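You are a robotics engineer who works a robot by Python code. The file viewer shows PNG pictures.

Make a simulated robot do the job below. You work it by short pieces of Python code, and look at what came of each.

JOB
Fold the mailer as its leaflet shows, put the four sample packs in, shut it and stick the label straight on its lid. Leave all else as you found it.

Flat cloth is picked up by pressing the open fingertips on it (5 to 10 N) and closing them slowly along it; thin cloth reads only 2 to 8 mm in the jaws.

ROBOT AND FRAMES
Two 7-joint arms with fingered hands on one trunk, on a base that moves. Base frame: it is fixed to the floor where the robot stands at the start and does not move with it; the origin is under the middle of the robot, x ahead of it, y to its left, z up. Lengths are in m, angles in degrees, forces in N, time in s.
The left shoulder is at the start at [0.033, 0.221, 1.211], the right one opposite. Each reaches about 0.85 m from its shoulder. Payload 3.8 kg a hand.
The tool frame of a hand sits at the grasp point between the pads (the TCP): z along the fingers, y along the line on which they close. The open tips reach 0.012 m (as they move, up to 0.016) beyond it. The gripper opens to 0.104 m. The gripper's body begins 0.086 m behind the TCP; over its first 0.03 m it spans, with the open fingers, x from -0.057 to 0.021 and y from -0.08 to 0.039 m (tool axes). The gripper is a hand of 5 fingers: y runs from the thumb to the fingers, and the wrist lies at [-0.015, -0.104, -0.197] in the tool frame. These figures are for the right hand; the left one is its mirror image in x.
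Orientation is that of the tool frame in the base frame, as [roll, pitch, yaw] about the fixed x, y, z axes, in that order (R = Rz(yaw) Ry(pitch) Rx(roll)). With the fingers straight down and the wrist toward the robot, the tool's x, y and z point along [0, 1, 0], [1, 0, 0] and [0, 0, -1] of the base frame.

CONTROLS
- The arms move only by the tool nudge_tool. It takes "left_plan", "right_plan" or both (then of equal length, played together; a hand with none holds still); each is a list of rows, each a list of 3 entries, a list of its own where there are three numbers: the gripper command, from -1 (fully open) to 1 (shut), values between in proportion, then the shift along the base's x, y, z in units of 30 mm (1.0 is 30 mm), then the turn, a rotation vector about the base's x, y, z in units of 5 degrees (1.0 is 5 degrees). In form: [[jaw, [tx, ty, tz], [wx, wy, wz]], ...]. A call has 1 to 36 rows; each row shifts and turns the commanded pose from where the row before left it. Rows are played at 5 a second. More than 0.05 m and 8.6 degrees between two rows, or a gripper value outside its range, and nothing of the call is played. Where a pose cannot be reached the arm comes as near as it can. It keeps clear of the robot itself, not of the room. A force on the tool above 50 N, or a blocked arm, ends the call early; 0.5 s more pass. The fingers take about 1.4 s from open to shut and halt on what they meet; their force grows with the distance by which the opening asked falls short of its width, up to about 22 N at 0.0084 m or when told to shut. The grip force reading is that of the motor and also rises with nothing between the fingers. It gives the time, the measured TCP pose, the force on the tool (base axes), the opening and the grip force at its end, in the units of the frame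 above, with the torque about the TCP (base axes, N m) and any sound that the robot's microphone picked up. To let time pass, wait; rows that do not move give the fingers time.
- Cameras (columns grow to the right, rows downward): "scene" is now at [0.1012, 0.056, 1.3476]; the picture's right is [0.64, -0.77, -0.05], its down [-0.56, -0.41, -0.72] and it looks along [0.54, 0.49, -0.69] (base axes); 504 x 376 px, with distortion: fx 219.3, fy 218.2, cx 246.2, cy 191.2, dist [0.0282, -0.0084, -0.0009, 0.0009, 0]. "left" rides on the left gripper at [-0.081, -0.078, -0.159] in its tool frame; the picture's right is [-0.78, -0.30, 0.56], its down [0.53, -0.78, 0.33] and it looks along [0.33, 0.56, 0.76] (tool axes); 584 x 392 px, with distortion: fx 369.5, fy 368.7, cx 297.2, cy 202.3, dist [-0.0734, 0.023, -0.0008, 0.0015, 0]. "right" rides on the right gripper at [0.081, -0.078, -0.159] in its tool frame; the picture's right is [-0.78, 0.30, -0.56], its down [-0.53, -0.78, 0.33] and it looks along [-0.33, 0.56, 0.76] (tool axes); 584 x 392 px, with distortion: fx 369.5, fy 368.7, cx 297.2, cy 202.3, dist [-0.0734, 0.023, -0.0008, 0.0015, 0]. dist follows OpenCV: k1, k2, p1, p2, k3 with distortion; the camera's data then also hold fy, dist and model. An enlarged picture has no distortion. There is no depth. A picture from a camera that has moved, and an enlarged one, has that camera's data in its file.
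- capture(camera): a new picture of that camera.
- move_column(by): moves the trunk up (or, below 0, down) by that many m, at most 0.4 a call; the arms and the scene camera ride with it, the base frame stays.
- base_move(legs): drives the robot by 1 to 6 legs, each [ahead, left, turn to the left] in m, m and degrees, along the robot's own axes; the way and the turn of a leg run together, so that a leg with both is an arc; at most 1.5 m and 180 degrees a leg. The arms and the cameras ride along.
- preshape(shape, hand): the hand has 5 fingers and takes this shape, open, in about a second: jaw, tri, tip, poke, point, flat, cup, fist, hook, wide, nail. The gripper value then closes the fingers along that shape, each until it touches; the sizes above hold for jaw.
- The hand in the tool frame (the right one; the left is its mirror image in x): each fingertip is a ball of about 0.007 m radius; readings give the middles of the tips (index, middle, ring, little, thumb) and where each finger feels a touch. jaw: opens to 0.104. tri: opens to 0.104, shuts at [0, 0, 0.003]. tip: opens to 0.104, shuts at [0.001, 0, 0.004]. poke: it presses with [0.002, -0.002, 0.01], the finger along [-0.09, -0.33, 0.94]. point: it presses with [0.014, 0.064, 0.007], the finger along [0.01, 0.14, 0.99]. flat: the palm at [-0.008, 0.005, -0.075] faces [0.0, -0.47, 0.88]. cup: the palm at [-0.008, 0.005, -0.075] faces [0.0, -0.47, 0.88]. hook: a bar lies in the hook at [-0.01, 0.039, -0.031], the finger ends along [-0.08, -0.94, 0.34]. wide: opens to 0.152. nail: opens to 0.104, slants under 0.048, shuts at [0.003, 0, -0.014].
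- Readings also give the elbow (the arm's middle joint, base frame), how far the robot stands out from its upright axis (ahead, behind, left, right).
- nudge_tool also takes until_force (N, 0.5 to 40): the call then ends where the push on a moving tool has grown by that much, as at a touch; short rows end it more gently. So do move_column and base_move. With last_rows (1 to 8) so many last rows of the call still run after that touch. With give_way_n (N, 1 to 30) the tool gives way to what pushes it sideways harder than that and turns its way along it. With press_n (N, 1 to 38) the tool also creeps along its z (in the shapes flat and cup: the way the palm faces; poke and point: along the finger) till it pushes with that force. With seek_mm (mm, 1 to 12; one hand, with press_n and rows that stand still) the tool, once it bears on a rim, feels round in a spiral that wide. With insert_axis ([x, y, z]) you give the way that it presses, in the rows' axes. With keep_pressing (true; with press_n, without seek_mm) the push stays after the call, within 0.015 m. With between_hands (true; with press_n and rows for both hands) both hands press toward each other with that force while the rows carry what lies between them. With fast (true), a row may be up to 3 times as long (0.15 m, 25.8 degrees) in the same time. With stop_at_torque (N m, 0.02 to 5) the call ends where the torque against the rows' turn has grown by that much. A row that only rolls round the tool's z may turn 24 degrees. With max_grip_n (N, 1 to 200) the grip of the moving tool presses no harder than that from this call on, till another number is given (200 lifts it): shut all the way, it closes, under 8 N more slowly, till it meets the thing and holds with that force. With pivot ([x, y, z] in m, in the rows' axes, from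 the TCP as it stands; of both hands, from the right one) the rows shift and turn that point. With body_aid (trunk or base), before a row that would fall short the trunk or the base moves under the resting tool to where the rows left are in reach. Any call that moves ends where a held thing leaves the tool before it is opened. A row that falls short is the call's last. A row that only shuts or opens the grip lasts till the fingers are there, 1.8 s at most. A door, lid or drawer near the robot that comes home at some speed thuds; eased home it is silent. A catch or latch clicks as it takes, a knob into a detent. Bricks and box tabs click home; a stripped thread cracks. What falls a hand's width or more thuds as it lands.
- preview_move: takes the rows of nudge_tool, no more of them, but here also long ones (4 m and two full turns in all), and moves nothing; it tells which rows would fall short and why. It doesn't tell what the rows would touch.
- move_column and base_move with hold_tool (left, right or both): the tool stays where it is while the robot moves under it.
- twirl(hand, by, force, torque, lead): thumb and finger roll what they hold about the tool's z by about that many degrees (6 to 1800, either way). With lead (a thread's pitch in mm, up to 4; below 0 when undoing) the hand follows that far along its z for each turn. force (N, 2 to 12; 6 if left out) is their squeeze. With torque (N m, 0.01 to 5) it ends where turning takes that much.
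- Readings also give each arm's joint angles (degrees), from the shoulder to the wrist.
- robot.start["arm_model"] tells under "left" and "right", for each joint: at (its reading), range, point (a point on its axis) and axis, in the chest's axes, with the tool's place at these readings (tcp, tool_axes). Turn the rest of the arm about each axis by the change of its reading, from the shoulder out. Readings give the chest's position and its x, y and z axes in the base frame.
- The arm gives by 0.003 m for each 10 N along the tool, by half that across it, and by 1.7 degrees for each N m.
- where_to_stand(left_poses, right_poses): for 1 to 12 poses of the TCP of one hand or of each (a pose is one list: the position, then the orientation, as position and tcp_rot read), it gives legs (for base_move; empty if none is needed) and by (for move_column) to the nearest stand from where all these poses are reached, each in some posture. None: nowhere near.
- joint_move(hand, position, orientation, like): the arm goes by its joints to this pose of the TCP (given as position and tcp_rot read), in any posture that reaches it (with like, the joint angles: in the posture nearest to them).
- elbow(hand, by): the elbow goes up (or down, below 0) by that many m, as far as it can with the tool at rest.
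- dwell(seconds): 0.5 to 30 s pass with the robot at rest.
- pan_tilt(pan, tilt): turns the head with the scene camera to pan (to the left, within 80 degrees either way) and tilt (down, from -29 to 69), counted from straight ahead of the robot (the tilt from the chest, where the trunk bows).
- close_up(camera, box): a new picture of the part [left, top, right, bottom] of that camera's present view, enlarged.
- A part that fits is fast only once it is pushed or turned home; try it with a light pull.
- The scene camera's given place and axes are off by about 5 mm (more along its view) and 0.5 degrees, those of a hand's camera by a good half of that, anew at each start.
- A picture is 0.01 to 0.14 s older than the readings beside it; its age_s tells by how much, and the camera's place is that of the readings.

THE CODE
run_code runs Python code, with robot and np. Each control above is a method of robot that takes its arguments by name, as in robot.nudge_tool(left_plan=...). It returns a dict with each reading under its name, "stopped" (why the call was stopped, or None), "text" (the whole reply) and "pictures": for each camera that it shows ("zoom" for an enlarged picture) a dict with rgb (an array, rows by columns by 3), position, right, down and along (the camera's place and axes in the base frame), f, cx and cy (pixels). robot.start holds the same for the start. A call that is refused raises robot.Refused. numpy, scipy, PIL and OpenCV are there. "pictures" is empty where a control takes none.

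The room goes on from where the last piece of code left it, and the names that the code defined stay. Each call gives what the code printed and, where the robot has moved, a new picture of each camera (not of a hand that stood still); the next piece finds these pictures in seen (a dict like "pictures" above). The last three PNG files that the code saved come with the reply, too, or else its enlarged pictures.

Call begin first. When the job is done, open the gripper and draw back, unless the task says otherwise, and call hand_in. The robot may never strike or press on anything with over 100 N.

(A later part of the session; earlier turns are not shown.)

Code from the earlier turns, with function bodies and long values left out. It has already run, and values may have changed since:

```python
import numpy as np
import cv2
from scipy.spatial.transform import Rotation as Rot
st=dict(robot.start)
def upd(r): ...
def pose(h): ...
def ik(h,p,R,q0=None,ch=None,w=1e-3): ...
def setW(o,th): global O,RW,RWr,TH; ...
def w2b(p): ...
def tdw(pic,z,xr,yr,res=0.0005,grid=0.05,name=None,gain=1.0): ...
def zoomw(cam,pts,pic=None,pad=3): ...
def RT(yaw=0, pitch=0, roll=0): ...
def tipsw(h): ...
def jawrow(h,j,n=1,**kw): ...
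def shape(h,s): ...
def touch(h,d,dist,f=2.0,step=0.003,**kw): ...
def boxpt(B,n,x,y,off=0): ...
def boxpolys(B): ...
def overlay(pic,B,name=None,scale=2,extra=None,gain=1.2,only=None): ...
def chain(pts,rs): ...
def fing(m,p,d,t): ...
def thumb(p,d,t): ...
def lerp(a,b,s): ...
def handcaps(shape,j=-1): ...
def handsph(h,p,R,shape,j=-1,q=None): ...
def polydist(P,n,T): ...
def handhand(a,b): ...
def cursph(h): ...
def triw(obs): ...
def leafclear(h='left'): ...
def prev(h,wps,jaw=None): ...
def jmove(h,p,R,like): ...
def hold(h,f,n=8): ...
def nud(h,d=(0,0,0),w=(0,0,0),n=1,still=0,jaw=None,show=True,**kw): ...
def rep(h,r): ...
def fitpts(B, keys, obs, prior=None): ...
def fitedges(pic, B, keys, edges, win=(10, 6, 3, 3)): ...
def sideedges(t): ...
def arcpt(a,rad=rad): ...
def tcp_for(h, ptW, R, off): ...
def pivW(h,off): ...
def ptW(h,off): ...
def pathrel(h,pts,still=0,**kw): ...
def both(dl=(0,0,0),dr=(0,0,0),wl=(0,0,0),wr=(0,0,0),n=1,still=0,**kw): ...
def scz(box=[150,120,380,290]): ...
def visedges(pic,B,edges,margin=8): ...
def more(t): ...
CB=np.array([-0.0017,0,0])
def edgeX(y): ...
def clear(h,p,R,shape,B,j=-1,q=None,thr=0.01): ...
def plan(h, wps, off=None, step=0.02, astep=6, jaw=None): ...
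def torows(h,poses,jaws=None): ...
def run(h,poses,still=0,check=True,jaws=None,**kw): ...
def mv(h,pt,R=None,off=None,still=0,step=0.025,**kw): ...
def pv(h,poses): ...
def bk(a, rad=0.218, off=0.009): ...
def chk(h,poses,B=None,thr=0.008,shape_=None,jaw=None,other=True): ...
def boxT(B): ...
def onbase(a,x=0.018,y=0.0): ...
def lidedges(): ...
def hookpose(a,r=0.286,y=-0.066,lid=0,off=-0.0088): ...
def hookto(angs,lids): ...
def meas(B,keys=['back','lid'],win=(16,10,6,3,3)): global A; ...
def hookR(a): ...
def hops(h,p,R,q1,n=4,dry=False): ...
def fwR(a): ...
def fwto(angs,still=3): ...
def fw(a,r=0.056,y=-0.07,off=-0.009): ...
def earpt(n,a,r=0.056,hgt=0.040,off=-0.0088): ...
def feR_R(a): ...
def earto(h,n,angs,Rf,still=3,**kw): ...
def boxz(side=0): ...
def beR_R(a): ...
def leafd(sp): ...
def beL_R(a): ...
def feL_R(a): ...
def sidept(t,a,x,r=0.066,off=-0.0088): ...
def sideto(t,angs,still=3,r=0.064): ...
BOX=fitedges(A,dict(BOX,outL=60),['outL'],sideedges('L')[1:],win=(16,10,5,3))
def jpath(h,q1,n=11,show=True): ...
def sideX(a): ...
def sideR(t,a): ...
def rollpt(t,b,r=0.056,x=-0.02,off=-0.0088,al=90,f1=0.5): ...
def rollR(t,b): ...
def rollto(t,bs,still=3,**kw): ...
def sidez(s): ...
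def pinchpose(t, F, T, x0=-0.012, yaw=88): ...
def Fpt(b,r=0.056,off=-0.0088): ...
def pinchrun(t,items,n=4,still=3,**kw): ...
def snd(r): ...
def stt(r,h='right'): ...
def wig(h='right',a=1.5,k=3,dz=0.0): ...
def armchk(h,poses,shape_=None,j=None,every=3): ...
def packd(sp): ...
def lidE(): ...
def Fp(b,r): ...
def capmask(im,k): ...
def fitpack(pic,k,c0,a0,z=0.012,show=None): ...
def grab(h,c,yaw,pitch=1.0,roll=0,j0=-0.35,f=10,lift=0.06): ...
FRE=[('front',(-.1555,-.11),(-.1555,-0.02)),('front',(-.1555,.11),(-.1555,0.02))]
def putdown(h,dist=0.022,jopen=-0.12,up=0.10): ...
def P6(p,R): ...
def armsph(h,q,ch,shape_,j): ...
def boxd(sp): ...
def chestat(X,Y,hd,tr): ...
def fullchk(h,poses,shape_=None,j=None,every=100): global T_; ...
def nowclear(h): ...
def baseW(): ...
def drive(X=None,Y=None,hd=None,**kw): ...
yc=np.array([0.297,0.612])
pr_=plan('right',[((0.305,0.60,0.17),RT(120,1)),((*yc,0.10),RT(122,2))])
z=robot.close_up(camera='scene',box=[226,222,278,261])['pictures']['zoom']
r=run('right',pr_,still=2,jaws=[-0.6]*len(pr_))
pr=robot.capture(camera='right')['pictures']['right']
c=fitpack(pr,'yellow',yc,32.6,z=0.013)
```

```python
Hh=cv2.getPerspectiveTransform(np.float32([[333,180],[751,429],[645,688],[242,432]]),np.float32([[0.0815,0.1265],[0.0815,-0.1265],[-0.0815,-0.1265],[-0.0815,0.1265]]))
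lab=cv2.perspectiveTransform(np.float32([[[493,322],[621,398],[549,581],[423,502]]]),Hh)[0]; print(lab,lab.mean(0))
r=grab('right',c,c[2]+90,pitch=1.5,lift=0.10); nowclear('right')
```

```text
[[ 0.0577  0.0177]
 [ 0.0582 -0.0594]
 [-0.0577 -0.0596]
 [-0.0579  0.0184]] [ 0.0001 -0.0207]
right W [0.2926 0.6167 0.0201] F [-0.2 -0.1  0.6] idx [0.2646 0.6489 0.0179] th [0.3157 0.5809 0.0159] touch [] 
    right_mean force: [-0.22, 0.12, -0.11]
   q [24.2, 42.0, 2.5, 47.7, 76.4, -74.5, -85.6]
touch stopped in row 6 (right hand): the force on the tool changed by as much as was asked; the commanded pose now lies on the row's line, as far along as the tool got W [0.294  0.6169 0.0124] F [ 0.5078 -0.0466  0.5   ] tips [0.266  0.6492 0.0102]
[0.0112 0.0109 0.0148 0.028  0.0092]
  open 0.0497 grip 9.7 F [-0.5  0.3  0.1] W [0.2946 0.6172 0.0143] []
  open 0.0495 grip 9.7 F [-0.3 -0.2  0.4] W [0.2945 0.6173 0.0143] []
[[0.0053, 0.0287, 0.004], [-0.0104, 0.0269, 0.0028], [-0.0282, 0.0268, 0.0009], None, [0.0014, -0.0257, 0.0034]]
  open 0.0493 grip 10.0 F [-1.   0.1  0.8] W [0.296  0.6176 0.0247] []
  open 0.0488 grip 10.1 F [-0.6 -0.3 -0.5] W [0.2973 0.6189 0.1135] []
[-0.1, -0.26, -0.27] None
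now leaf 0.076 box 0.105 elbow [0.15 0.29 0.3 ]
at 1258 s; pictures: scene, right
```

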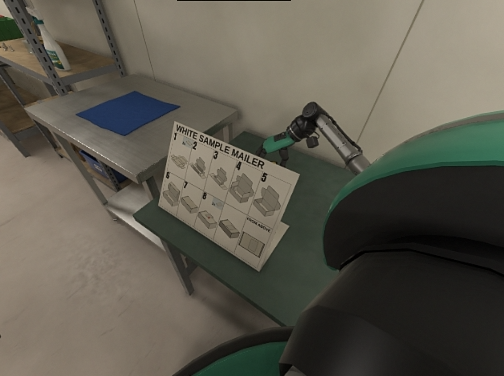

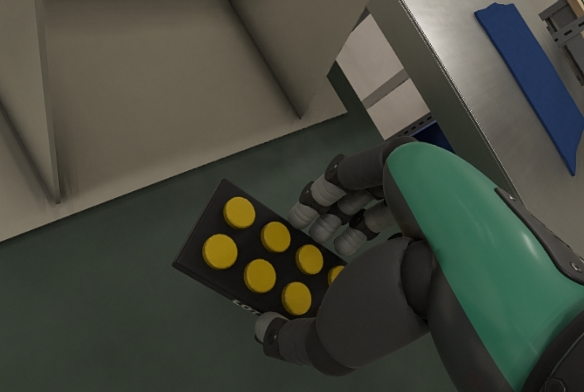

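```python
pr_=plan('right',[((0.305,0.60,0.18),RT(121,1.5)),((0.31,0.58,0.265),RT(120,1.5))]); fullchk('right',pr_); r=run('right',pr_,still=0)
r=upd(robot.move_column(by=0.10)); print(r['stopped'],ptW('right',[0,0,0]),r['right_opening']); nowclear('right')
r=upd(robot.pan_tilt(pan=0,tilt=52))
r=drive(-0.37,0.16); r=drive(hd=35); nowclear('right'); r=drive(-0.38,0.0); r=drive(hd=0); print(r['right_opening'],r['right_joint angles'])
```

```text
8 [0.31  0.58  0.265] [ 18.  59.  17.  78.  85. -95. -58.] leaf 0.126 box 0.122 elbow [0.18 0.26 0.35]
min leaf 0.084 box 0.106 max err 0.0
right W [0.3073 0.5774 0.2656] F [ 0.4 -1.5 -0.6] idx [0.2855 0.6021 0.2618] th [0.3229 0.5498 0.2622] touch [[0.2876, 0.5977, 0.2625], [0.3032, 0.6064, 0.2622], [0.3167, 0.6141, 0.2633], None, [0.3202, 0.5549, 0.2622]] 
   q [16.8, 58.8, 18.4, 78.5, 84.8, -94.9, -57.4]
None [0.3087 0.5785 0.3629] 0.0488
now leaf 0.137 box 0.174 elbow [0.17 0.26 0.44]
drive None [-0.3715  0.1594 74.75  ] L [-0.488   0.5503  0.3204] R [0.2451 0.4393 0.3648] []
drive None [-0.3715  0.1646 35.55  ] L [-0.2159  0.5371  0.3197] R [ 0.2818 -0.0124  0.3647] []
now leaf 0.441 box 0.143 elbow [-0.03 -0.17  0.44]
drive None [-0.3817 -0.0012 35.75  ] L [-0.2251  0.3704  0.3203] R [ 0.2718 -0.178   0.3644] []
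drive None [-0.3766 -0.0029 -0.25  ] L [-0.033   0.2096  0.32  ] R [ 0.0462 -0.5269  0.3649] []
0.0483 [19.7, 56.1, 17.2, 76.3, 80.7, -96.7, -58.5]
at 1273 s; pictures: scene, right, left
```

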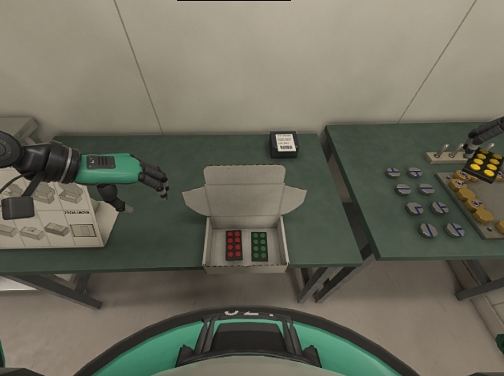

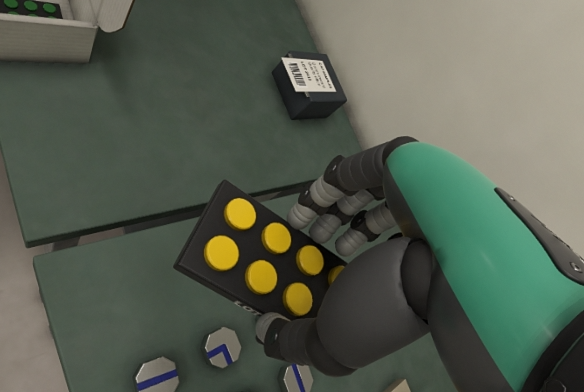

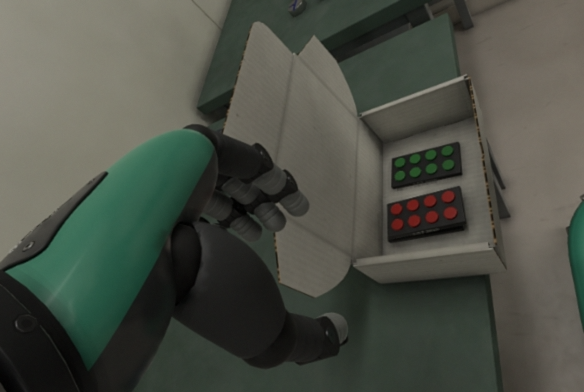

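```python
pr_=plan('right',[((0.0,-0.28,0.25),RT(80,1.5))]); fullchk('right',pr_); r=run('right',pr_,still=0)
r=upd(robot.move_column(by=-0.10)); print(r['stopped'],ptW('right',[0,0,0]),r['right_opening'])
zq=zoomw('scene',[[-0.09,-0.2,0],[-0.09,0.2,0],[0.09,-0.2,0.31],[0.09,0.2,0.31]])
B2=fitedges(zq,BOX,['x','y','yaw','lid'],lidE()+FRE); overlay(zq,B2,'a.png',only=['lid','dustL','dustR','tuck','front','base','outR','outL'])
cg=fitpack(zq,'green',(0.004,-0.048),0,z=0.018)
pr=robot.capture(camera='right')['pictures']['right']; zt=ptW('right',[0,0,0]); cy=fitpack(pr,'yellow',zt[:2],-10,z=zt[2]+0.001); print(zt)
```

```text
13 [-0.   -0.28  0.25] [  6.  40.   2. 105.  79. -94. -65.] leaf 0.72 box 0.113 elbow [-0.32 -0.41  0.36]
min leaf 0.72 box 0.113 max err 0.0
right W [-0.0013 -0.2797  0.2489] F [ 0.6  0.2 -0.9] idx [-0.0001 -0.2469  0.2448] th [-0.0064 -0.3117  0.2444] touch [[-0.0011, -0.2509, 0.2455], [0.0144, -0.2553, 0.2456], [0.031, -0.2581, 0.2469], None, [-0.0056, -0.3046, 0.2451]] 
   q [5.5, 40.6, 2.0, 105.1, 78.9, -93.6, -64.8]
None [-0.0008 -0.28    0.151 ] 0.0484
{'x': -0.0011, 'y': -0.0035, 'yaw': 0.6192, 'lid': -2.1532} n 136 med 0.33
green n 8 c [ 0.007  -0.0504] ang -0.9 scale 0.986 rms 0.13
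yellow n 6 c [-0.0058 -0.2806] ang -11.6 scale 0.966 rms 0.1
[-0.0008 -0.28    0.151 ]
at 1278 s; pictures: scene, right, left, a.png
```

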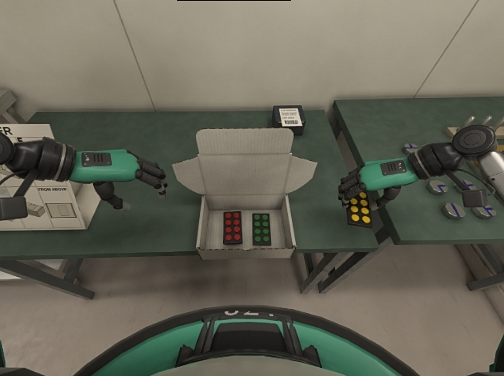

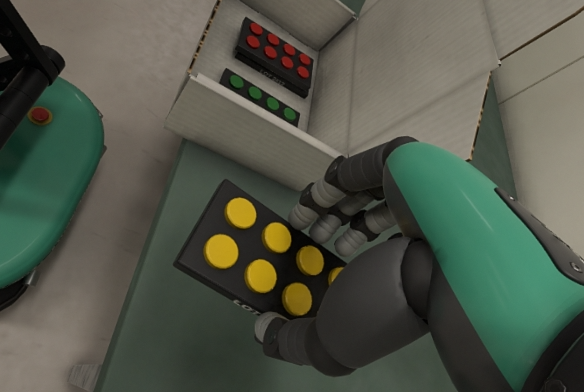

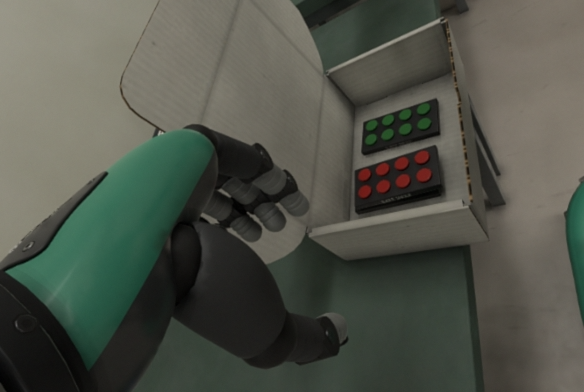

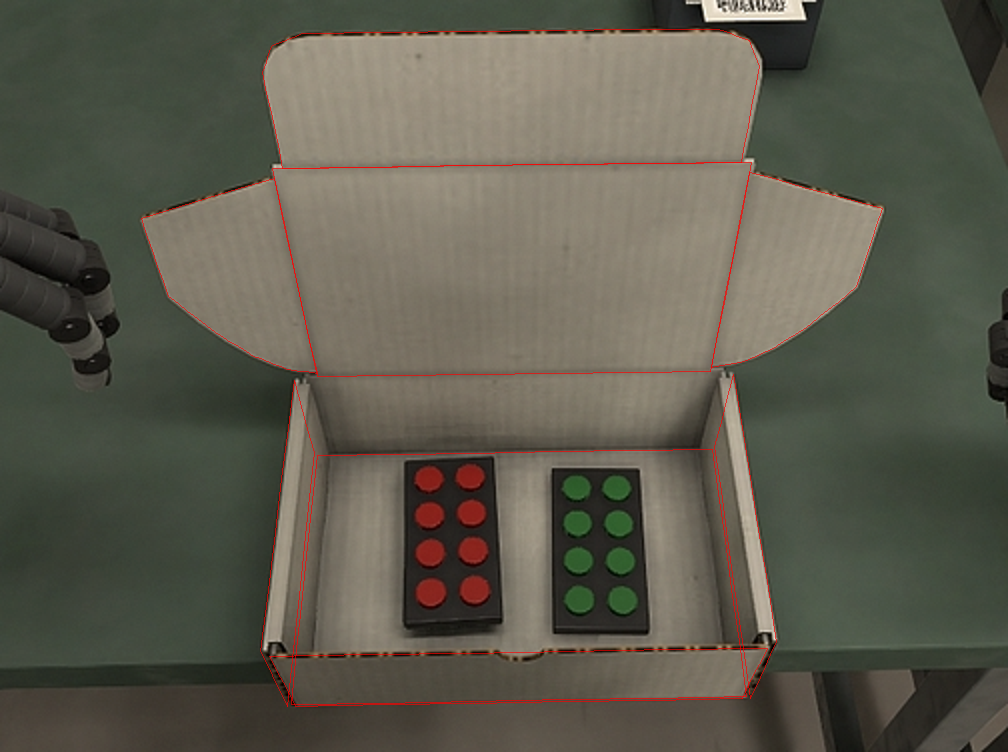

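```python
BOX.update(B2)
tp=np.array([0.008,-0.0497,0]); Rp=RT(90.5,1.5)
pr_=plan('right',[((0.0,-0.2,0.13),Rp),(tp+[0,0,0.125],Rp),(tp+[0,0,0.047],Rp)]); chk('right',pr_,thr=0.02,jaw=0.1)
r=run('right',pr_,still=2); stt(r)
e=tp+[-0.001,0,0]-ptW('right',[0,0,0]); e[2]=0; r=nud('right',e,n=1,still=1,show=False)
r=putdown('right',dist=0.024,up=0.09)
pr_=plan('right',[((-0.02,-0.24,0.15),RT(70,5))]); r=run('right',pr_,still=1)
zp=boxz(0); overlay(zp,None,'a.png')
```

```text
chk 17 {} other hand (178.6, [-11.0, 46.0, -34.0], [-6.0, 36.0, 3.0], 12)
right W [ 0.0078 -0.0507  0.0471] F [ 0.  -0.3  0.2] idx [ 0.0031 -0.0181  0.0431] th [ 0.0084 -0.0831  0.0425] touch [[0.0023, -0.0226, 0.0437], [0.0185, -0.0231, 0.0443], [0.0354, -0.0239, 0.046], None, [0.0075, -0.077, 0.0432]] 
    right_mean force: [0.18, 0.18, -0.7]
   q [19.5, 24.4, -34.9, 96.2, 62.5, -75.7, -58.6]
  open 0.0484 grip 10.5 F [ 0.  -0.3  0.2] W [ 0.0078 -0.0507  0.0471] []
touch stopped in row 10 (right hand): the force on the tool changed by as much as was asked; the commanded pose now lies on the row's line, as far along as the tool got W [ 0.0082 -0.0492  0.0298] F [0.5647 0.1451 1.4   ] tips [ 0.0036 -0.0166  0.0258]
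  open 0.0581 grip 0.1 F [-0.6  0.1 -0.3] W [ 0.0083 -0.0492  0.0295] []
  open 0.0581 grip 0.1 F [ 0.2  0.1 -0.3] W [ 0.0056 -0.0505  0.1191] []
right W [-0.0191 -0.2384  0.1509] F [ 0.7 -0.   0.6] idx [-0.0119 -0.2019  0.1502] th [-0.032  -0.2729  0.145 ] touch [] 
   q [-5.9, 47.7, 2.6, 118.1, 81.8, -75.8, -51.5]
at 1291 s; pictures: scene, right, a.png
```

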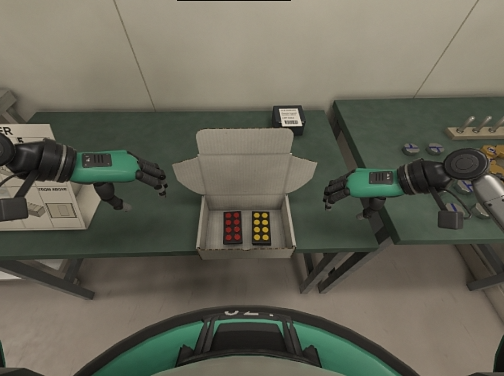

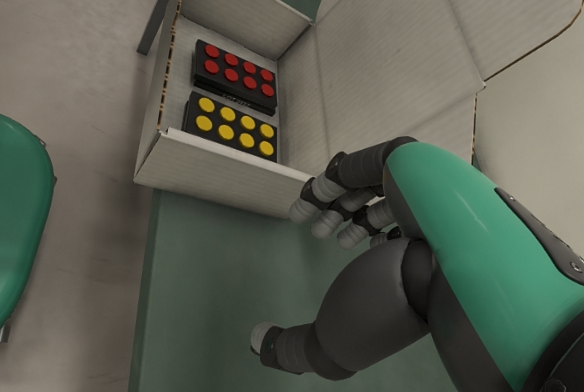

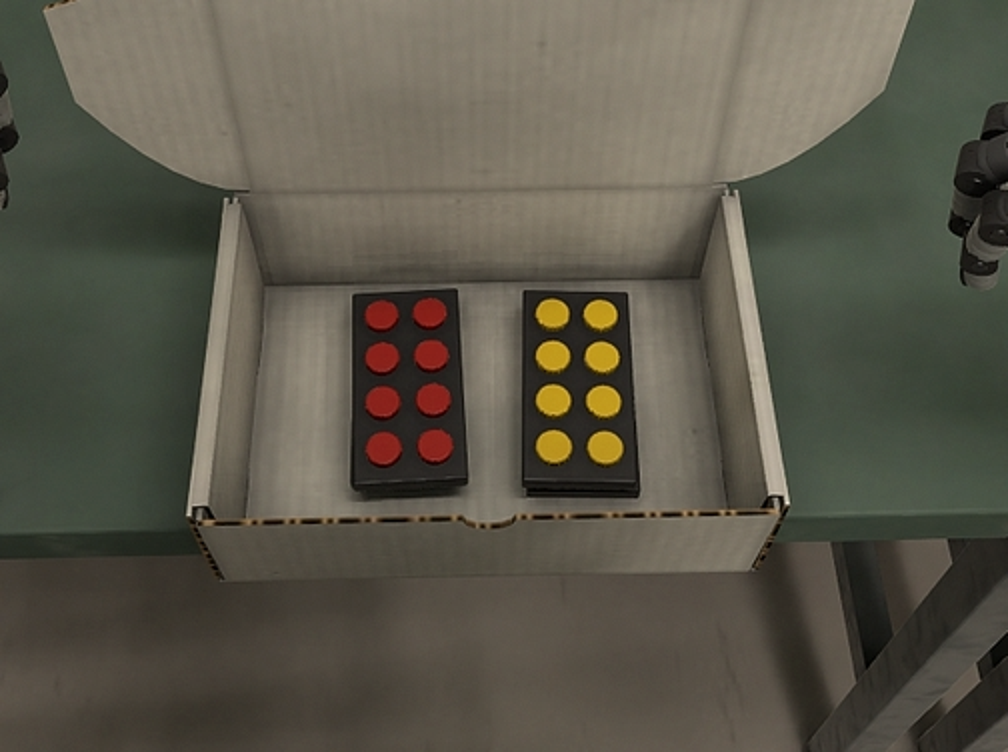

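```python
def panR(B,n):
    return RW@boxT(B)[n][0]
def tuckpose(a,lid=None,r=0.047,y0=0.05,phi=15,lead=8):
    Bq=dict(BOX); Bq['tuck']=a
    if lid is not None: Bq['lid']=lid
    M=panR(Bq,'tuck'); ph=np.radians(phi)
    zt=np.array([-np.cos(ph),-np.sin(ph),0]); yt=np.array([0,0,-1.]); xt=np.cross(yt,zt)
    R=Rot.from_matrix(M@np.stack([xt,yt,zt],1)); R=Rot.from_rotvec(M@np.array([0,-1,0])*np.radians(lead))*R
    p=boxpt(Bq,'tuck',0.309+r,y0,0.0)+CB
    return tcp_for('left',p,R,[0,0,0.003]),R,Bq
pH=np.array([-0.028,-0.053,0.011]); RH=RT(86,0.3)
qh,e,ea=ik('right',w2b(pH),RH); spH=handsph('right',pH,RH,'tip',-0.43,qh); print('hold',np.round(qh),clear('right',pH,RH,'tip',BOX,-0.43,qh,0.02))
for phi in (0,20,35):
    q=st['left_joint angles']; print('phi',phi)
    for a in (0,30,60,80,92):
        p,R,Bq=tuckpose(a,phi=phi,lead=8 if a else 0); q,e,ea=ik('left',w2b(p),R,q0=q); sp=handsph('left',p,R,'jaw',0.95,q)
        c_=clear('left',p,R,'jaw',Bq,0.95,q,0.03); c_.pop('tuck',None)
        print('  ',a,p.round(3),np.round(q),round(e,2),c_,'hh',handhand(sp,spH)[0],'tuck-right',round(float((polydist(spH[0],'tuck',boxT(Bq))-spH[1]).min()),3))
```

```text
hold [  9.  23. -31. 100.  54. -72. -57.] {'base': (-2.5, (0, -45, 2)), 'feR': (17.3, (0, -45, 2)), 'strR': (19.3, (8, -35, -65)), 'inR': (11.8, (0, -45, 2)), 'table': (0.5, (0, -45, 2))}
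phi 0
   0 [0.094 0.048 0.283] [  40.    9.  -33.  112.   11. -112.   37.] 0.0 {} hh 188.5 tuck-right 0.085
   30 [0.068 0.047 0.278] [ 23.  28. -50. 135. -24. -85.  55.] 0.0 {} hh 147.7 tuck-right 0.083
   60 [0.048 0.047 0.262] [ 20.  38. -70. 127. -70. -75.  87.] 0.0 {} hh 77.3 tuck-right 0.061
   80 [0.041 0.047 0.246] [ 22.  36. -78. 110. -96. -83. 106.] 0.0 {} hh 41.2 tuck-right 0.044
   92 [0.039 0.047 0.236] [  24.   32.  -81.   97. -107.  -90.  115.] 0.0 {'front': (23.1, (15, -89, -174))} hh 46.2 tuck-right 0.036
phi 20
   0 [0.094 0.049 0.283] [  31.   12.  -22.  118.   24. -101.   43.] 0.0 {} hh 188.5 tuck-right 0.085
   30 [0.068 0.048 0.278] [  3.  24. -28. 138.  -8. -58.  46.] 0.0 {} hh 174.8 tuck-right 0.083
   60 [0.048 0.048 0.262] [ -3.  41. -43. 129. -78. -40. 105.] 0.0 {} hh 135.2 tuck-right 0.061
   80 [0.041 0.048 0.246] [   6.   42.  -57.  113. -113.  -57.  132.] 0.0 {} hh 106.1 tuck-right 0.044
   92 [0.039 0.048 0.236] [  11.   38.  -62.  101. -126.  -69.  140.] 0.0 {'front': (14.7, (15, -95, -183)), 'feL': (16.7, (15, -95, -183)), 'outL': (14.7, (15, -95, -183)), 'strL': (16.2, (15, -92, -178)), 'inL': (18.3, (15, -92, -178))} hh 81.3 tuck-right 0.036
phi 35
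   0 [0.094 0.049 0.282] [ 24.  14. -14. 120.  34. -90.  45.] 0.0 {'lid': (25.9, (27, 9, 0))} hh 188.5 tuck-right 0.085
   30 [0.068 0.049 0.278] [ -6.  20. -15. 135.  17. -43.  31.] 0.0 {'lid': (29.3, (27, 9, 0))} hh 174.8 tuck-right 0.083
   60 [0.049 0.049 0.262] [-19.  21. -18. 126.   7.   6.  21.] 0.0 {} hh 161.0 tuck-right 0.061
   80 [0.041 0.049 0.246] [-17.  20. -20. 111.   1.  36.  16.] 0.0 {} hh 137.3 tuck-right 0.044
   92 [0.04  0.049 0.236] [-11.  18. -21.  99.  -1.  53.  12.] 0.0 {'front': (26.7, (15, -95, -183)), 'feL': (27.5, (15, -95, -183)), 'outL': (23.1, (15, -95, -183)), 'strL': (23.7, (15, -92, -178))} hh 108.1 tuck-right 0.036
at 1291 s; pictures: none, as the robot has not moved
```

```python
r=upd(robot.move_column(by=0.08)); r=shape('right','tip'); r=jawrow('right',-0.43)
pr_=plan('right',[((-0.028,-0.053,0.14),RH),((-0.028,-0.053,0.05),RH)]); chk('right',pr_,thr=0.015)
r=run('right',pr_,still=2); print(tipsw('right'))
```

```text
chk 16 {'strR': (13.3, (0, -45, 2), 13), 'inR': (11.8, (0, -45, 2), 14)} other hand (196.0, [-11.0, 28.0, -79.0], [-6.0, 36.0, 3.0], 10)
right W [-0.0292 -0.053   0.0502] F [ 0.3  0.3 -0.2] idx [-0.026  -0.0091  0.045 ] th [-0.0327 -0.0986  0.0477] touch [] 
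    right_mean force: [0.22, 0.12, -0.09]
   q [12.8, 26.8, -40.7, 92.0, 59.8, -62.4, -58.6]
[[-0.026  -0.0091  0.045 ]
 [-0.0201 -0.0587  0.0974]
 [-0.0049 -0.0621  0.1058]
 [ 0.0068 -0.0641  0.1113]
 [-0.0327 -0.0986  0.0477]]
at 1299 s; pictures: scene, right, left
```

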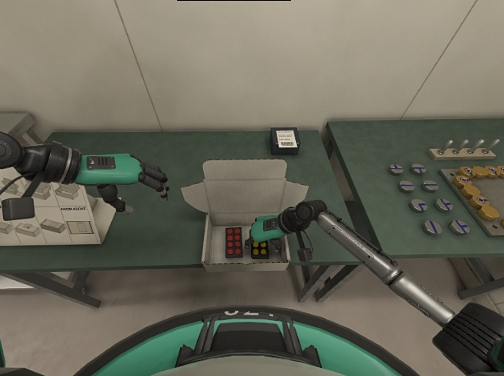

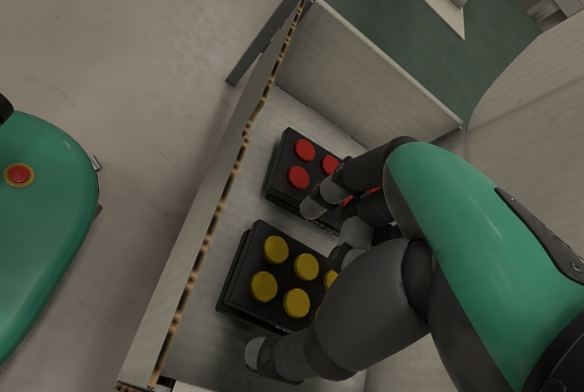

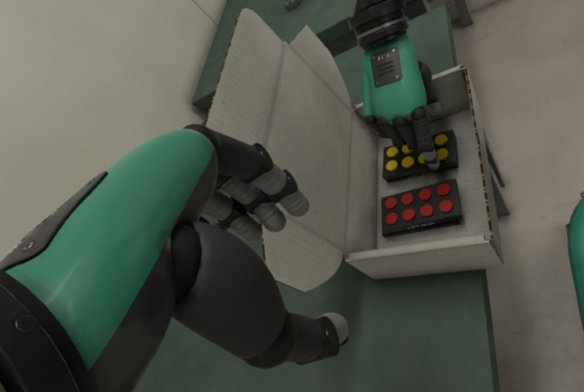

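```python
RH=RT(86,1.6)
r=mv('right',(-0.028,-0.0525,0.022),RH,still=1,step=0.012)
r=touch('right',(0,0,-1),0.016,f=3); r=hold('right',14)
zq=zoomw('scene',[[-0.09,-0.2,0],[-0.09,0.2,0],[0.09,-0.2,0.31],[0.09,0.2,0.31]])
B2=fitedges(zq,BOX,['x','y','yaw','lid'],lidE()+FRE); BOX.update(B2)
p,R,Bq=tuckpose(0,phi=10,lead=0,y0=0.055)
pl_=plan('left',[((0.03,0.17,0.35),RT(-35,8)),(p+[0,0,0.055],R)]); chk('left',pl_,thr=0.02,jaw=0.2); fullchk('left',pl_,j=0.2,every=4); pv('left',pl_)
```

```text
right W [-0.0263 -0.053   0.0218] F [-0.   0.3  0. ] idx [-0.0234 -0.009   0.0177] th [-0.0294 -0.0985  0.0181] touch [] 
   q [12.8, 24.8, -40.9, 85.1, 62.7, -59.3, -65.2]
touch stopped in row 5 (right hand): the force on the tool changed by as much as was asked; the commanded pose now lies on the row's line, as far along as the tool got W [-0.0262 -0.053   0.016 ] F [ 0.3473 -0.9378  0.6   ] tips [-0.0233 -0.0089  0.0119]
hold None [-0.0263 -0.0512  0.0134] F [-0.2152  1.7331 13.4   ] [None, None, None, None, [0.0046, -0.0513, 0.0106]] [[0.0, 0.0437, 0.0037], [-0.0094, -0.0049, -0.0472], [-0.0248, -0.0072, -0.0557], [-0.0366, -0.0083, -0.0612], [0.0001, -0.0457, 0.0024]]
{'x': -0.0011, 'y': -0.0039, 'yaw': 0.8835, 'lid': -2.0219} n 136 med 0.35
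chk 13 {} other hand (211.5, [-0.0, -29.0, 3.0], [-15.0, -98.0, -188.0], 12)
   4 [0.019 0.177 0.342] [  7.  53.  -5. 133.  63. -72.   1.] leaf 0.298 box 0.083 elbow [-0.32  0.45  0.39]
   8 [0.057 0.12  0.345] [ 25.  38. -23. 128.  40. -87.  28.] leaf 0.327 box 0.037 elbow [-0.24  0.39  0.36]
   12 [0.093 0.053 0.338] [ 37.  21. -34. 114.  25. -99.  48.] leaf 0.321 box 0.026 elbow [-0.18  0.3   0.35]
min leaf 0.293 box 0.024 max err 0.0
13 every row is in reach
at 1304 s; pictures: scene, right, 1107_zoom.png
```

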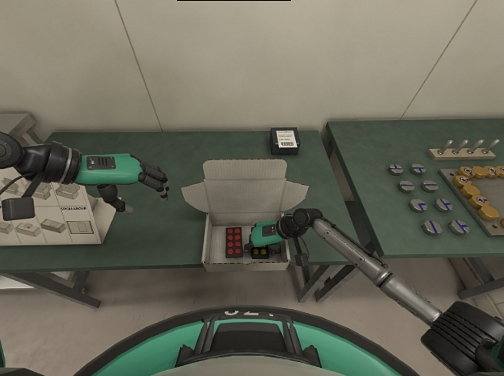

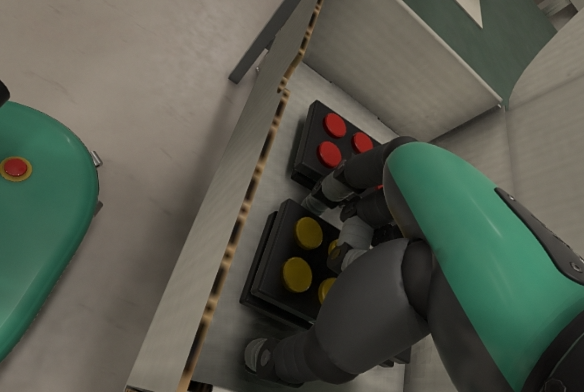

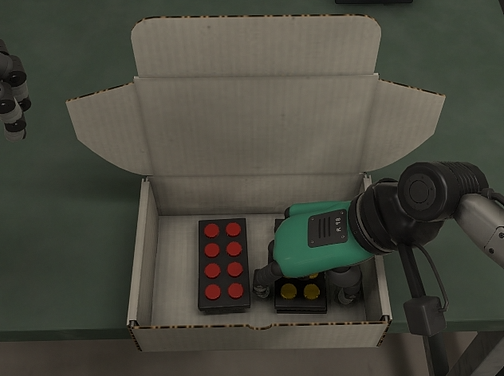

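```python
r=nud('right',(0,0,0),w=(-2.0,0,0),n=2,still=1,show=False); r=hold('right',14)
r=run('left',pl_,still=2,jaws=[0.1]*len(pl_))
p,R,Bq=tuckpose(0,phi=10,lead=0,y0=0.055)
pl=robot.capture(camera='left')['pictures']['left']; overlay(pl,BOX,'a.png',only=['tuck','lid','dustL','dustR'],gain=1.5); print(p)
```

```text
hold None [-0.0262 -0.0509  0.0139] F [-0.6321 -0.0208 13.9   ] [[0.003, 0.042, 0.0118], None, None, None, [0.0039, -0.0433, 0.0108]] [[-0.0007, 0.0374, 0.003], [-0.0097, -0.0038, -0.0549], [-0.0245, -0.0077, -0.0616], [-0.0363, -0.0075, -0.0664], [-0.0001, -0.0392, 0.003]]
left W [0.0953 0.0548 0.3379] F [1.  0.6 0.1] idx [0.125  0.0475 0.3335] th [0.0642 0.0536 0.337 ] touch [] 
    left_mean force: [0.15, 0.33, 0.2]
   q [38.2, 23.0, -36.1, 114.0, 27.0, -97.8, 50.2]
[0.0933 0.0531 0.2828]
at 1311 s; pictures: scene, left, a.png
```

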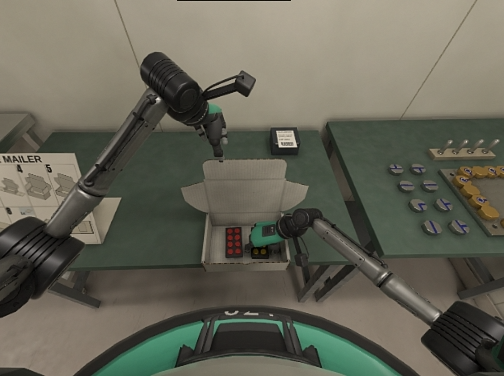

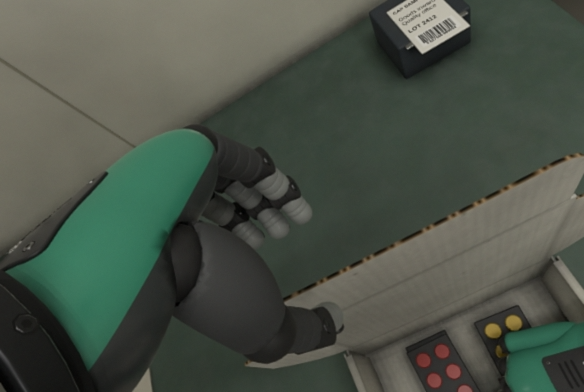

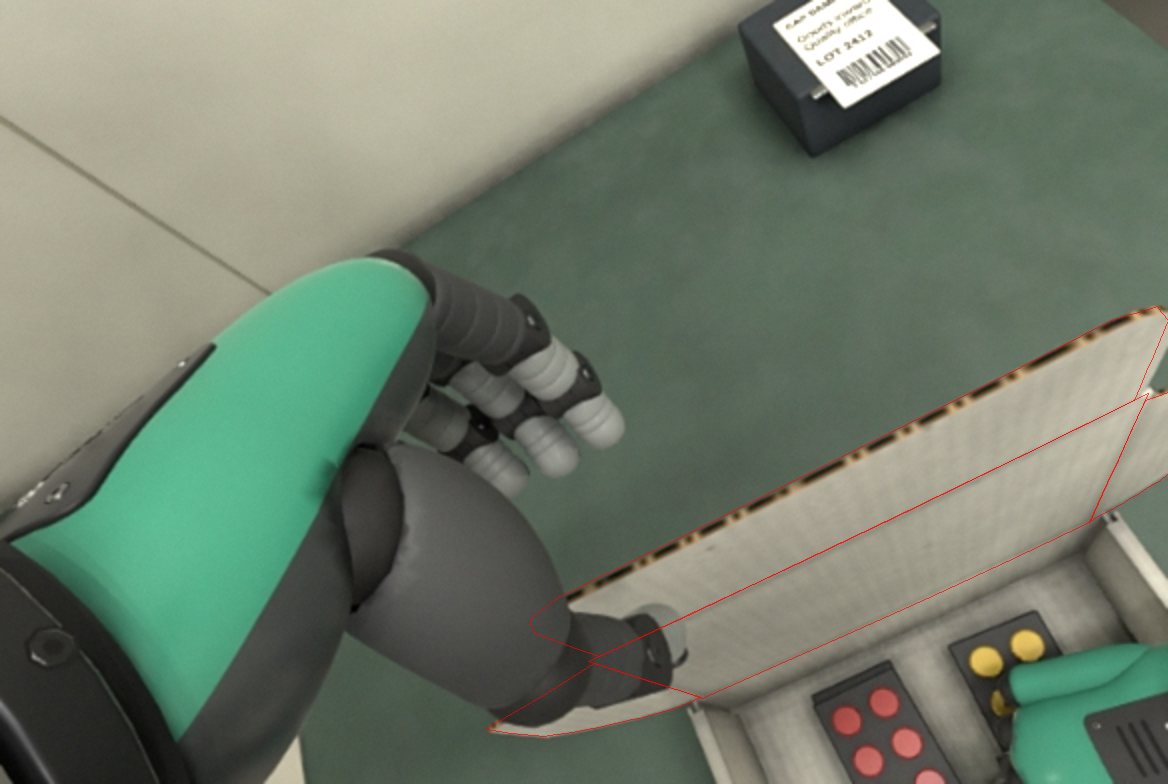

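```python
r=mv('left',p,R,still=1,step=0.012)
r=nud('left',jaw=1.0,n=1,still=3,show=False,max_grip_n=22); stt(r,'left'); print(r.get('left_touch'))
def tuckto(angs,still=3,**kw):
    wps=[tuckpose(a,phi=10,lead=min(a/3,8),y0=0.055,**kw)[:2]+(2,) for a in angs]
    r=run('left',plan('left',wps),still=still); stt(r,'left'); print('   T',np.array(r['left_torque'])@RW,'right F',np.array(r['right_contact_force'])@RW); return r
r=tuckto([7,15,22,30]); r=tuckto([37,45])
zq=zoomw('scene',[[-0.09,-0.2,0],[-0.09,0.2,0],[0.09,-0.2,0.31],[0.09,0.2,0.31]]); Bq=dict(BOX,tuck=45)
overlay(zq,Bq,'a.png',only=['tuck','lid','dustL','dustR','front'])
```

```text
left W [0.0935 0.0531 0.2823] F [-0.4  0.7 -0.1] idx [0.1231 0.0459 0.2777] th [0.0624 0.0518 0.2816] touch [] 
   q [32.4, 24.3, -38.3, 112.0, 23.5, -90.4, 50.3]
  open 0.0 grip 22.2 F [-0.4  0.  -0.5] W [0.0938 0.0527 0.2825] []
[[-0.0064, -0.0021, 0.0045], [0.0109, -0.002, 0.0036], [0.0272, -0.0018, 0.001], [0.0432, -0.0031, -0.0128], [-0.0001, -0.0049, 0.0034]]
left W [0.0628 0.0528 0.2814] F [-0.4  0.7  6.3] idx [0.0677 0.0454 0.2819] th [0.0567 0.0518 0.2729] touch [[0.0614, 0.0462, 0.2801], [0.0634, 0.0629, 0.2763], [0.0627, 0.0799, 0.2767], [0.0596, 0.0962, 0.2854], [0.0608, 0.0523, 0.2755]] 
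    left_mean force: [-1.88, 0.75, 5.72]
   q [10.3, 36.3, -47.6, 129.3, -25.7, -61.9, 69.3]
  open 0.0 grip 22.7 F [-0.4  0.7  6.3] W [0.0628 0.0528 0.2814] []
   T [ 0.0357  0.2606 -0.19  ] right F [ 0.0805 -1.4844 14.3   ]
left W [0.056  0.0519 0.2733] F [-1.   1.8  8.4] idx [0.0606 0.0445 0.2751] th [0.0521 0.0511 0.2652] touch [[0.0568, 0.0448, 0.2711], [0.0577, 0.0627, 0.2684], [0.057, 0.0784, 0.2693], [0.0513, 0.096, 0.2768], [0.0553, 0.0516, 0.2669]] 
    left_mean force: [-1.52, 0.64, 8.61]
   q [1.9, 36.1, -49.7, 124.4, -56.9, -51.9, 86.1]
  open 0.0 grip 22.5 F [-1.   1.8  8.4] W [0.056  0.0519 0.2733] []
   T [ 0.1223  0.1306 -0.17  ] right F [ 0.7877 -0.86   14.8   ]
at 1319 s; pictures: scene, left, a.png
```

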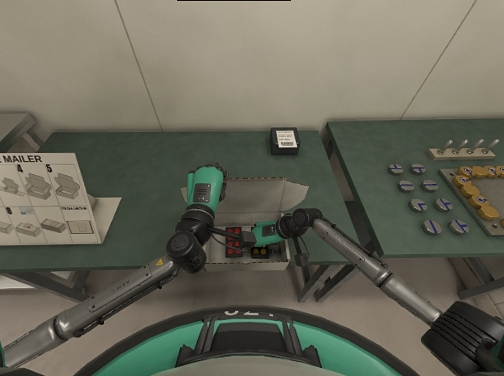

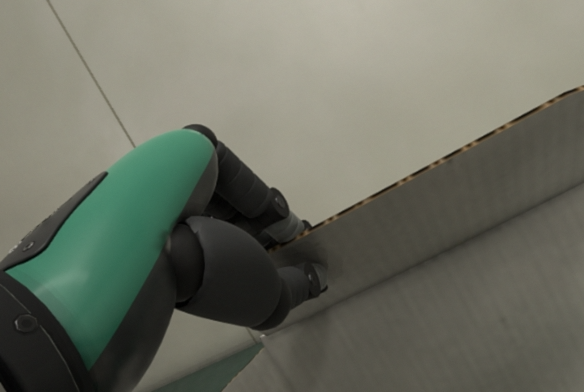

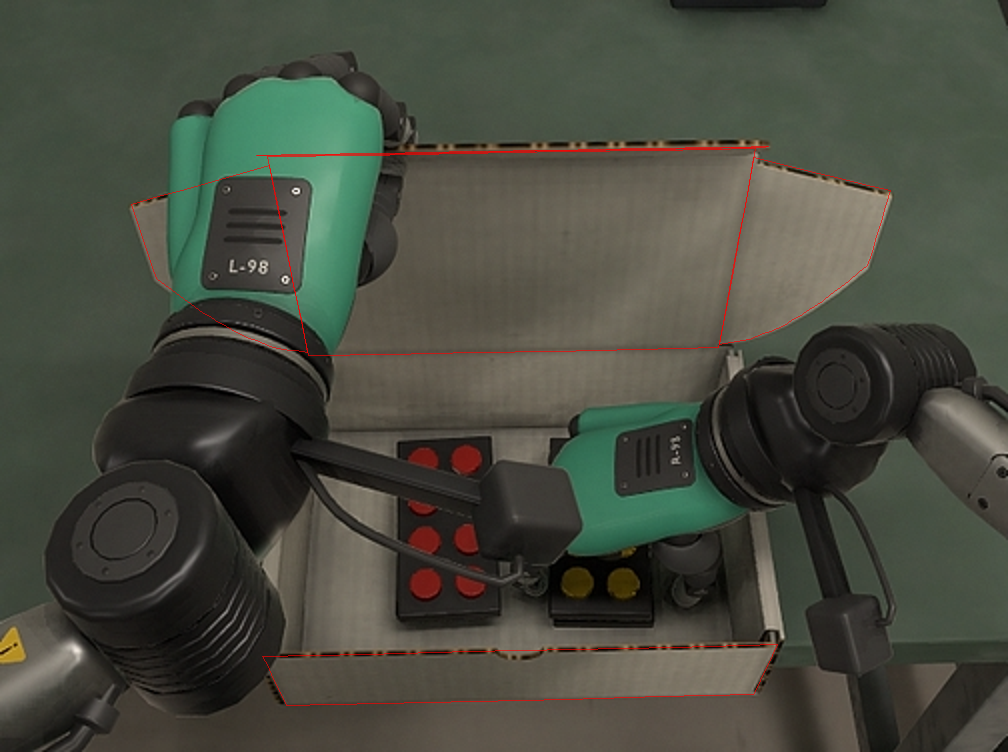

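```python
q=st['left_joint angles']; spH=cursph('right')
for a in (60,75,85,92):
    p,R,Bq=tuckpose(a,phi=10,lead=5,y0=0.055); q,e,ea=ik('left',w2b(p),R,q0=q); sp=handsph('left',p,R,'jaw',0.95,q)
    c_=clear('left',p,R,'jaw',Bq,0.95,q,0.03); c_.pop('tuck',None); print(a,np.round(q),round(e,2),c_,handhand(sp,spH)[0])
def tuckto(angs,still=3,lead=5,**kw):
    wps=[tuckpose(a,phi=10,lead=lead,y0=0.055,**kw)[:2]+(2,) for a in angs]
    r=run('left',plan('left',wps),still=still); stt(r,'left'); print('   T',np.array(r['left_torque'])@RW,'right F',np.array(r['right_contact_force'])@RW); return r
r=tuckto([54,62,70,78]); r=tuckto([85,91],still=5)
zq=zoomw('scene',[[-0.09,-0.2,0],[-0.09,0.2,0],[0.09,-0.2,0.31],[0.09,0.2,0.31]]); Bq=dict(BOX,tuck=91)
overlay(zq,Bq,'a.png',only=['tuck','lid','dustL','dustR','front'])
```

```text
60 [  2.  37. -56. 117. -82. -55. 106.] 0.0 {} 114.3
75 [   7.   35.  -64.  103. -104.  -66.  124.] 0.0 {} 84.7
85 [  10.   32.  -67.   92. -114.  -75.  132.] 0.0 {} 76.4
92 [  12.   28.  -69.   82. -120.  -82.  137.] 0.0 {} 74.4
left W [0.0413 0.052  0.2459] F [-0.8 -1.   6.3] idx [0.0444 0.0446 0.2497] th [0.0419 0.0512 0.2369] touch [[0.0437, 0.0452, 0.2447], [0.0464, 0.0632, 0.2432], [0.0462, 0.0793, 0.2439], [0.0362, 0.0965, 0.245], [0.0438, 0.0511, 0.2413]] 
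    left_mean force: [-1.23, -0.9, 5.68]
   q [3.5, 32.4, -59.9, 99.4, -110.7, -64.8, 128.4]
  open 0.0 grip 22.3 F [-0.8 -1.   6.3] W [0.0413 0.052  0.2459] []
   T [ 0.2482 -0.0425  0.    ] right F [-0.4662 -1.2177 14.    ]
left W [0.0402 0.0517 0.2366] F [-0.3 -2.2  4.8] idx [0.0428 0.0445 0.2395] th [0.0428 0.051  0.228 ] touch [[0.0431, 0.0443, 0.2346], [0.0463, 0.0639, 0.2352], [0.0451, 0.0799, 0.235], [0.0353, 0.0961, 0.2338], [0.0431, 0.0519, 0.232]] 
    left_mean force: [-0.69, -0.9, 4.48]
   q [8.2, 27.0, -63.6, 83.4, -123.3, -78.2, 137.6]
  open 0.0 grip 22.2 F [-0.3 -2.2  4.8] W [0.0402 0.0517 0.2366] []
   T [ 0.2098 -0.0311 -0.02  ] right F [ 0.1347 -0.2487 14.4   ]
at 1324 s; pictures: scene, left, a.png
```

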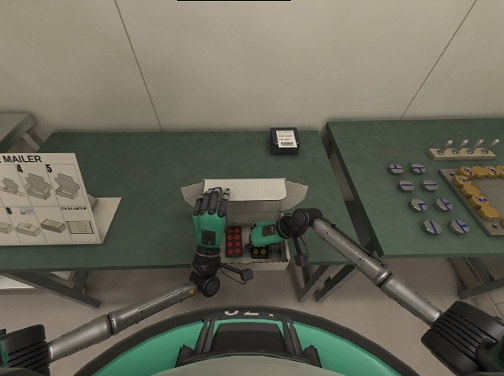

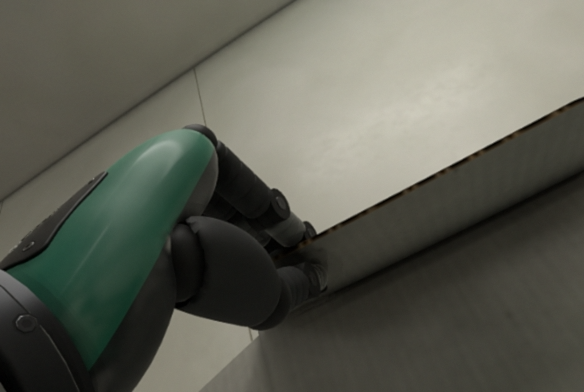

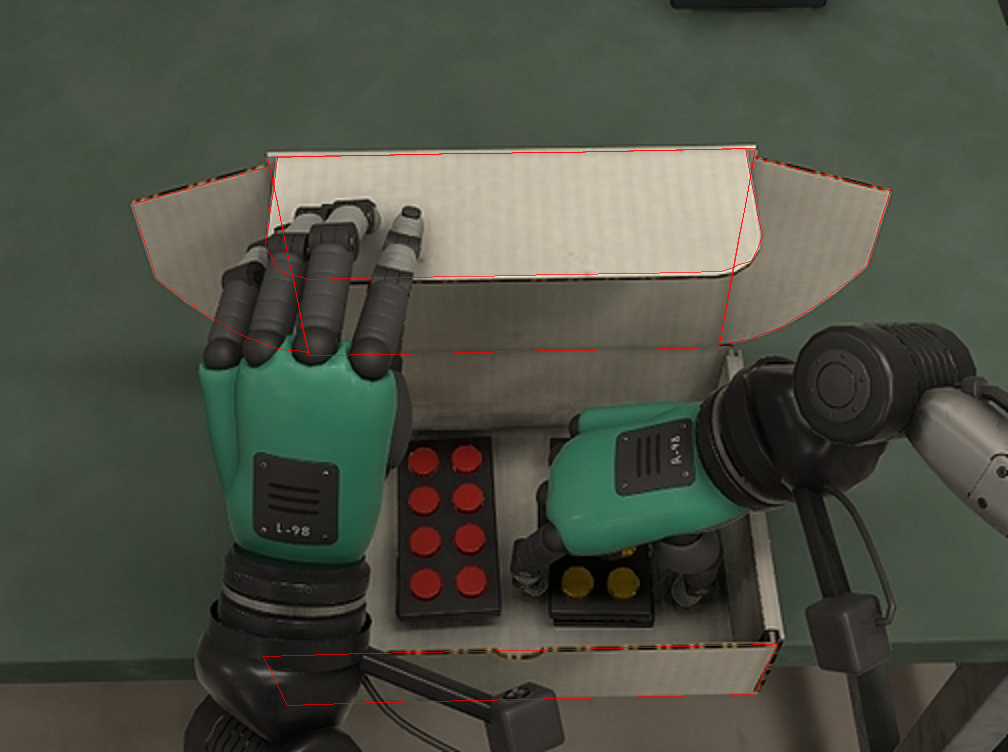

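```python
r=tuckto([98],lead=-2,still=4)
r=tuckto([88,78,72],lead=0,still=1)
r=nud('left',jaw=0.2,n=1,still=2,show=False)
p,R=pose('left'); d=R.apply([0,0,-0.05])@RW
r=nud('left',d,n=4,still=2)
zq=zoomw('scene',[[-0.09,-0.2,0],[-0.09,0.2,0],[0.09,-0.2,0.31],[0.09,0.2,0.31]])
def dustE(t):
    s=1 if t=='L' else -1
    return [('dust'+t,(.224,s*.1805),(.279,s*.1805)),('dust'+t,(.279,s*.1805),(.303,s*.112))]
B2=fitedges(zq,dict(BOX,tuck=70),['lid','tuck'],dustE('L')+dustE('R')+[('tuck',(.381,-.08),(.381,0.0))])
overlay(zq,B2,'a.png',only=['tuck','lid','dustL','dustR','front'])
```

```text
left W [0.0367 0.0509 0.2312] F [-1.4  0.3  4.3] idx [0.0392 0.0437 0.2341] th [0.0394 0.0503 0.2226] touch [[0.0399, 0.0434, 0.2295], [0.0416, 0.0595, 0.2307], [0.0418, 0.0783, 0.2307], [0.0314, 0.0957, 0.2294], [0.039, 0.0497, 0.2258]] 
    left_mean force: [-0.52, -1.22, 5.63]
   q [8.4, 26.5, -64.1, 81.7, -124.1, -79.3, 138.5]
  open 0.0 grip 22.2 F [-1.4  0.3  4.3] W [0.0367 0.0509 0.2312] []
   T [ 0.1399 -0.0207  0.01  ] right F [-0.321  -1.7824 15.    ]
left W [0.0442 0.0514 0.2526] F [ 0.7 -4.   1.6] idx [0.0479 0.0455 0.2533] th [0.0438 0.0509 0.2427] touch [[0.0465, 0.0457, 0.2494], [0.0485, 0.0604, 0.2485], [0.0473, 0.0785, 0.2485], [0.0374, 0.0946, 0.252], [0.0448, 0.0507, 0.2466]] 
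   q [-0.2, 34.7, -55.5, 110.2, -96.3, -55.9, 116.2]
  open 0.0 grip 21.5 F [ 0.7 -4.   1.6] W [0.0442 0.0514 0.2526] []
   T [ 0.1839 -0.0129 -0.03  ] right F [-0.2849 -0.9586 14.3   ]
left W [0.0008 0.0627 0.2694] F [-0.3 -0.3  0.5] idx [0.0146 0.056  0.294 ] th [-0.0071  0.0612  0.2419] touch [] 
    left_mean force: [-0.22, 0.02, 0.13]
{'lid': -2.6085, 'tuck': 68.3587} n 62 med 0.48
at 1331 s; pictures: scene, left, a.png
```

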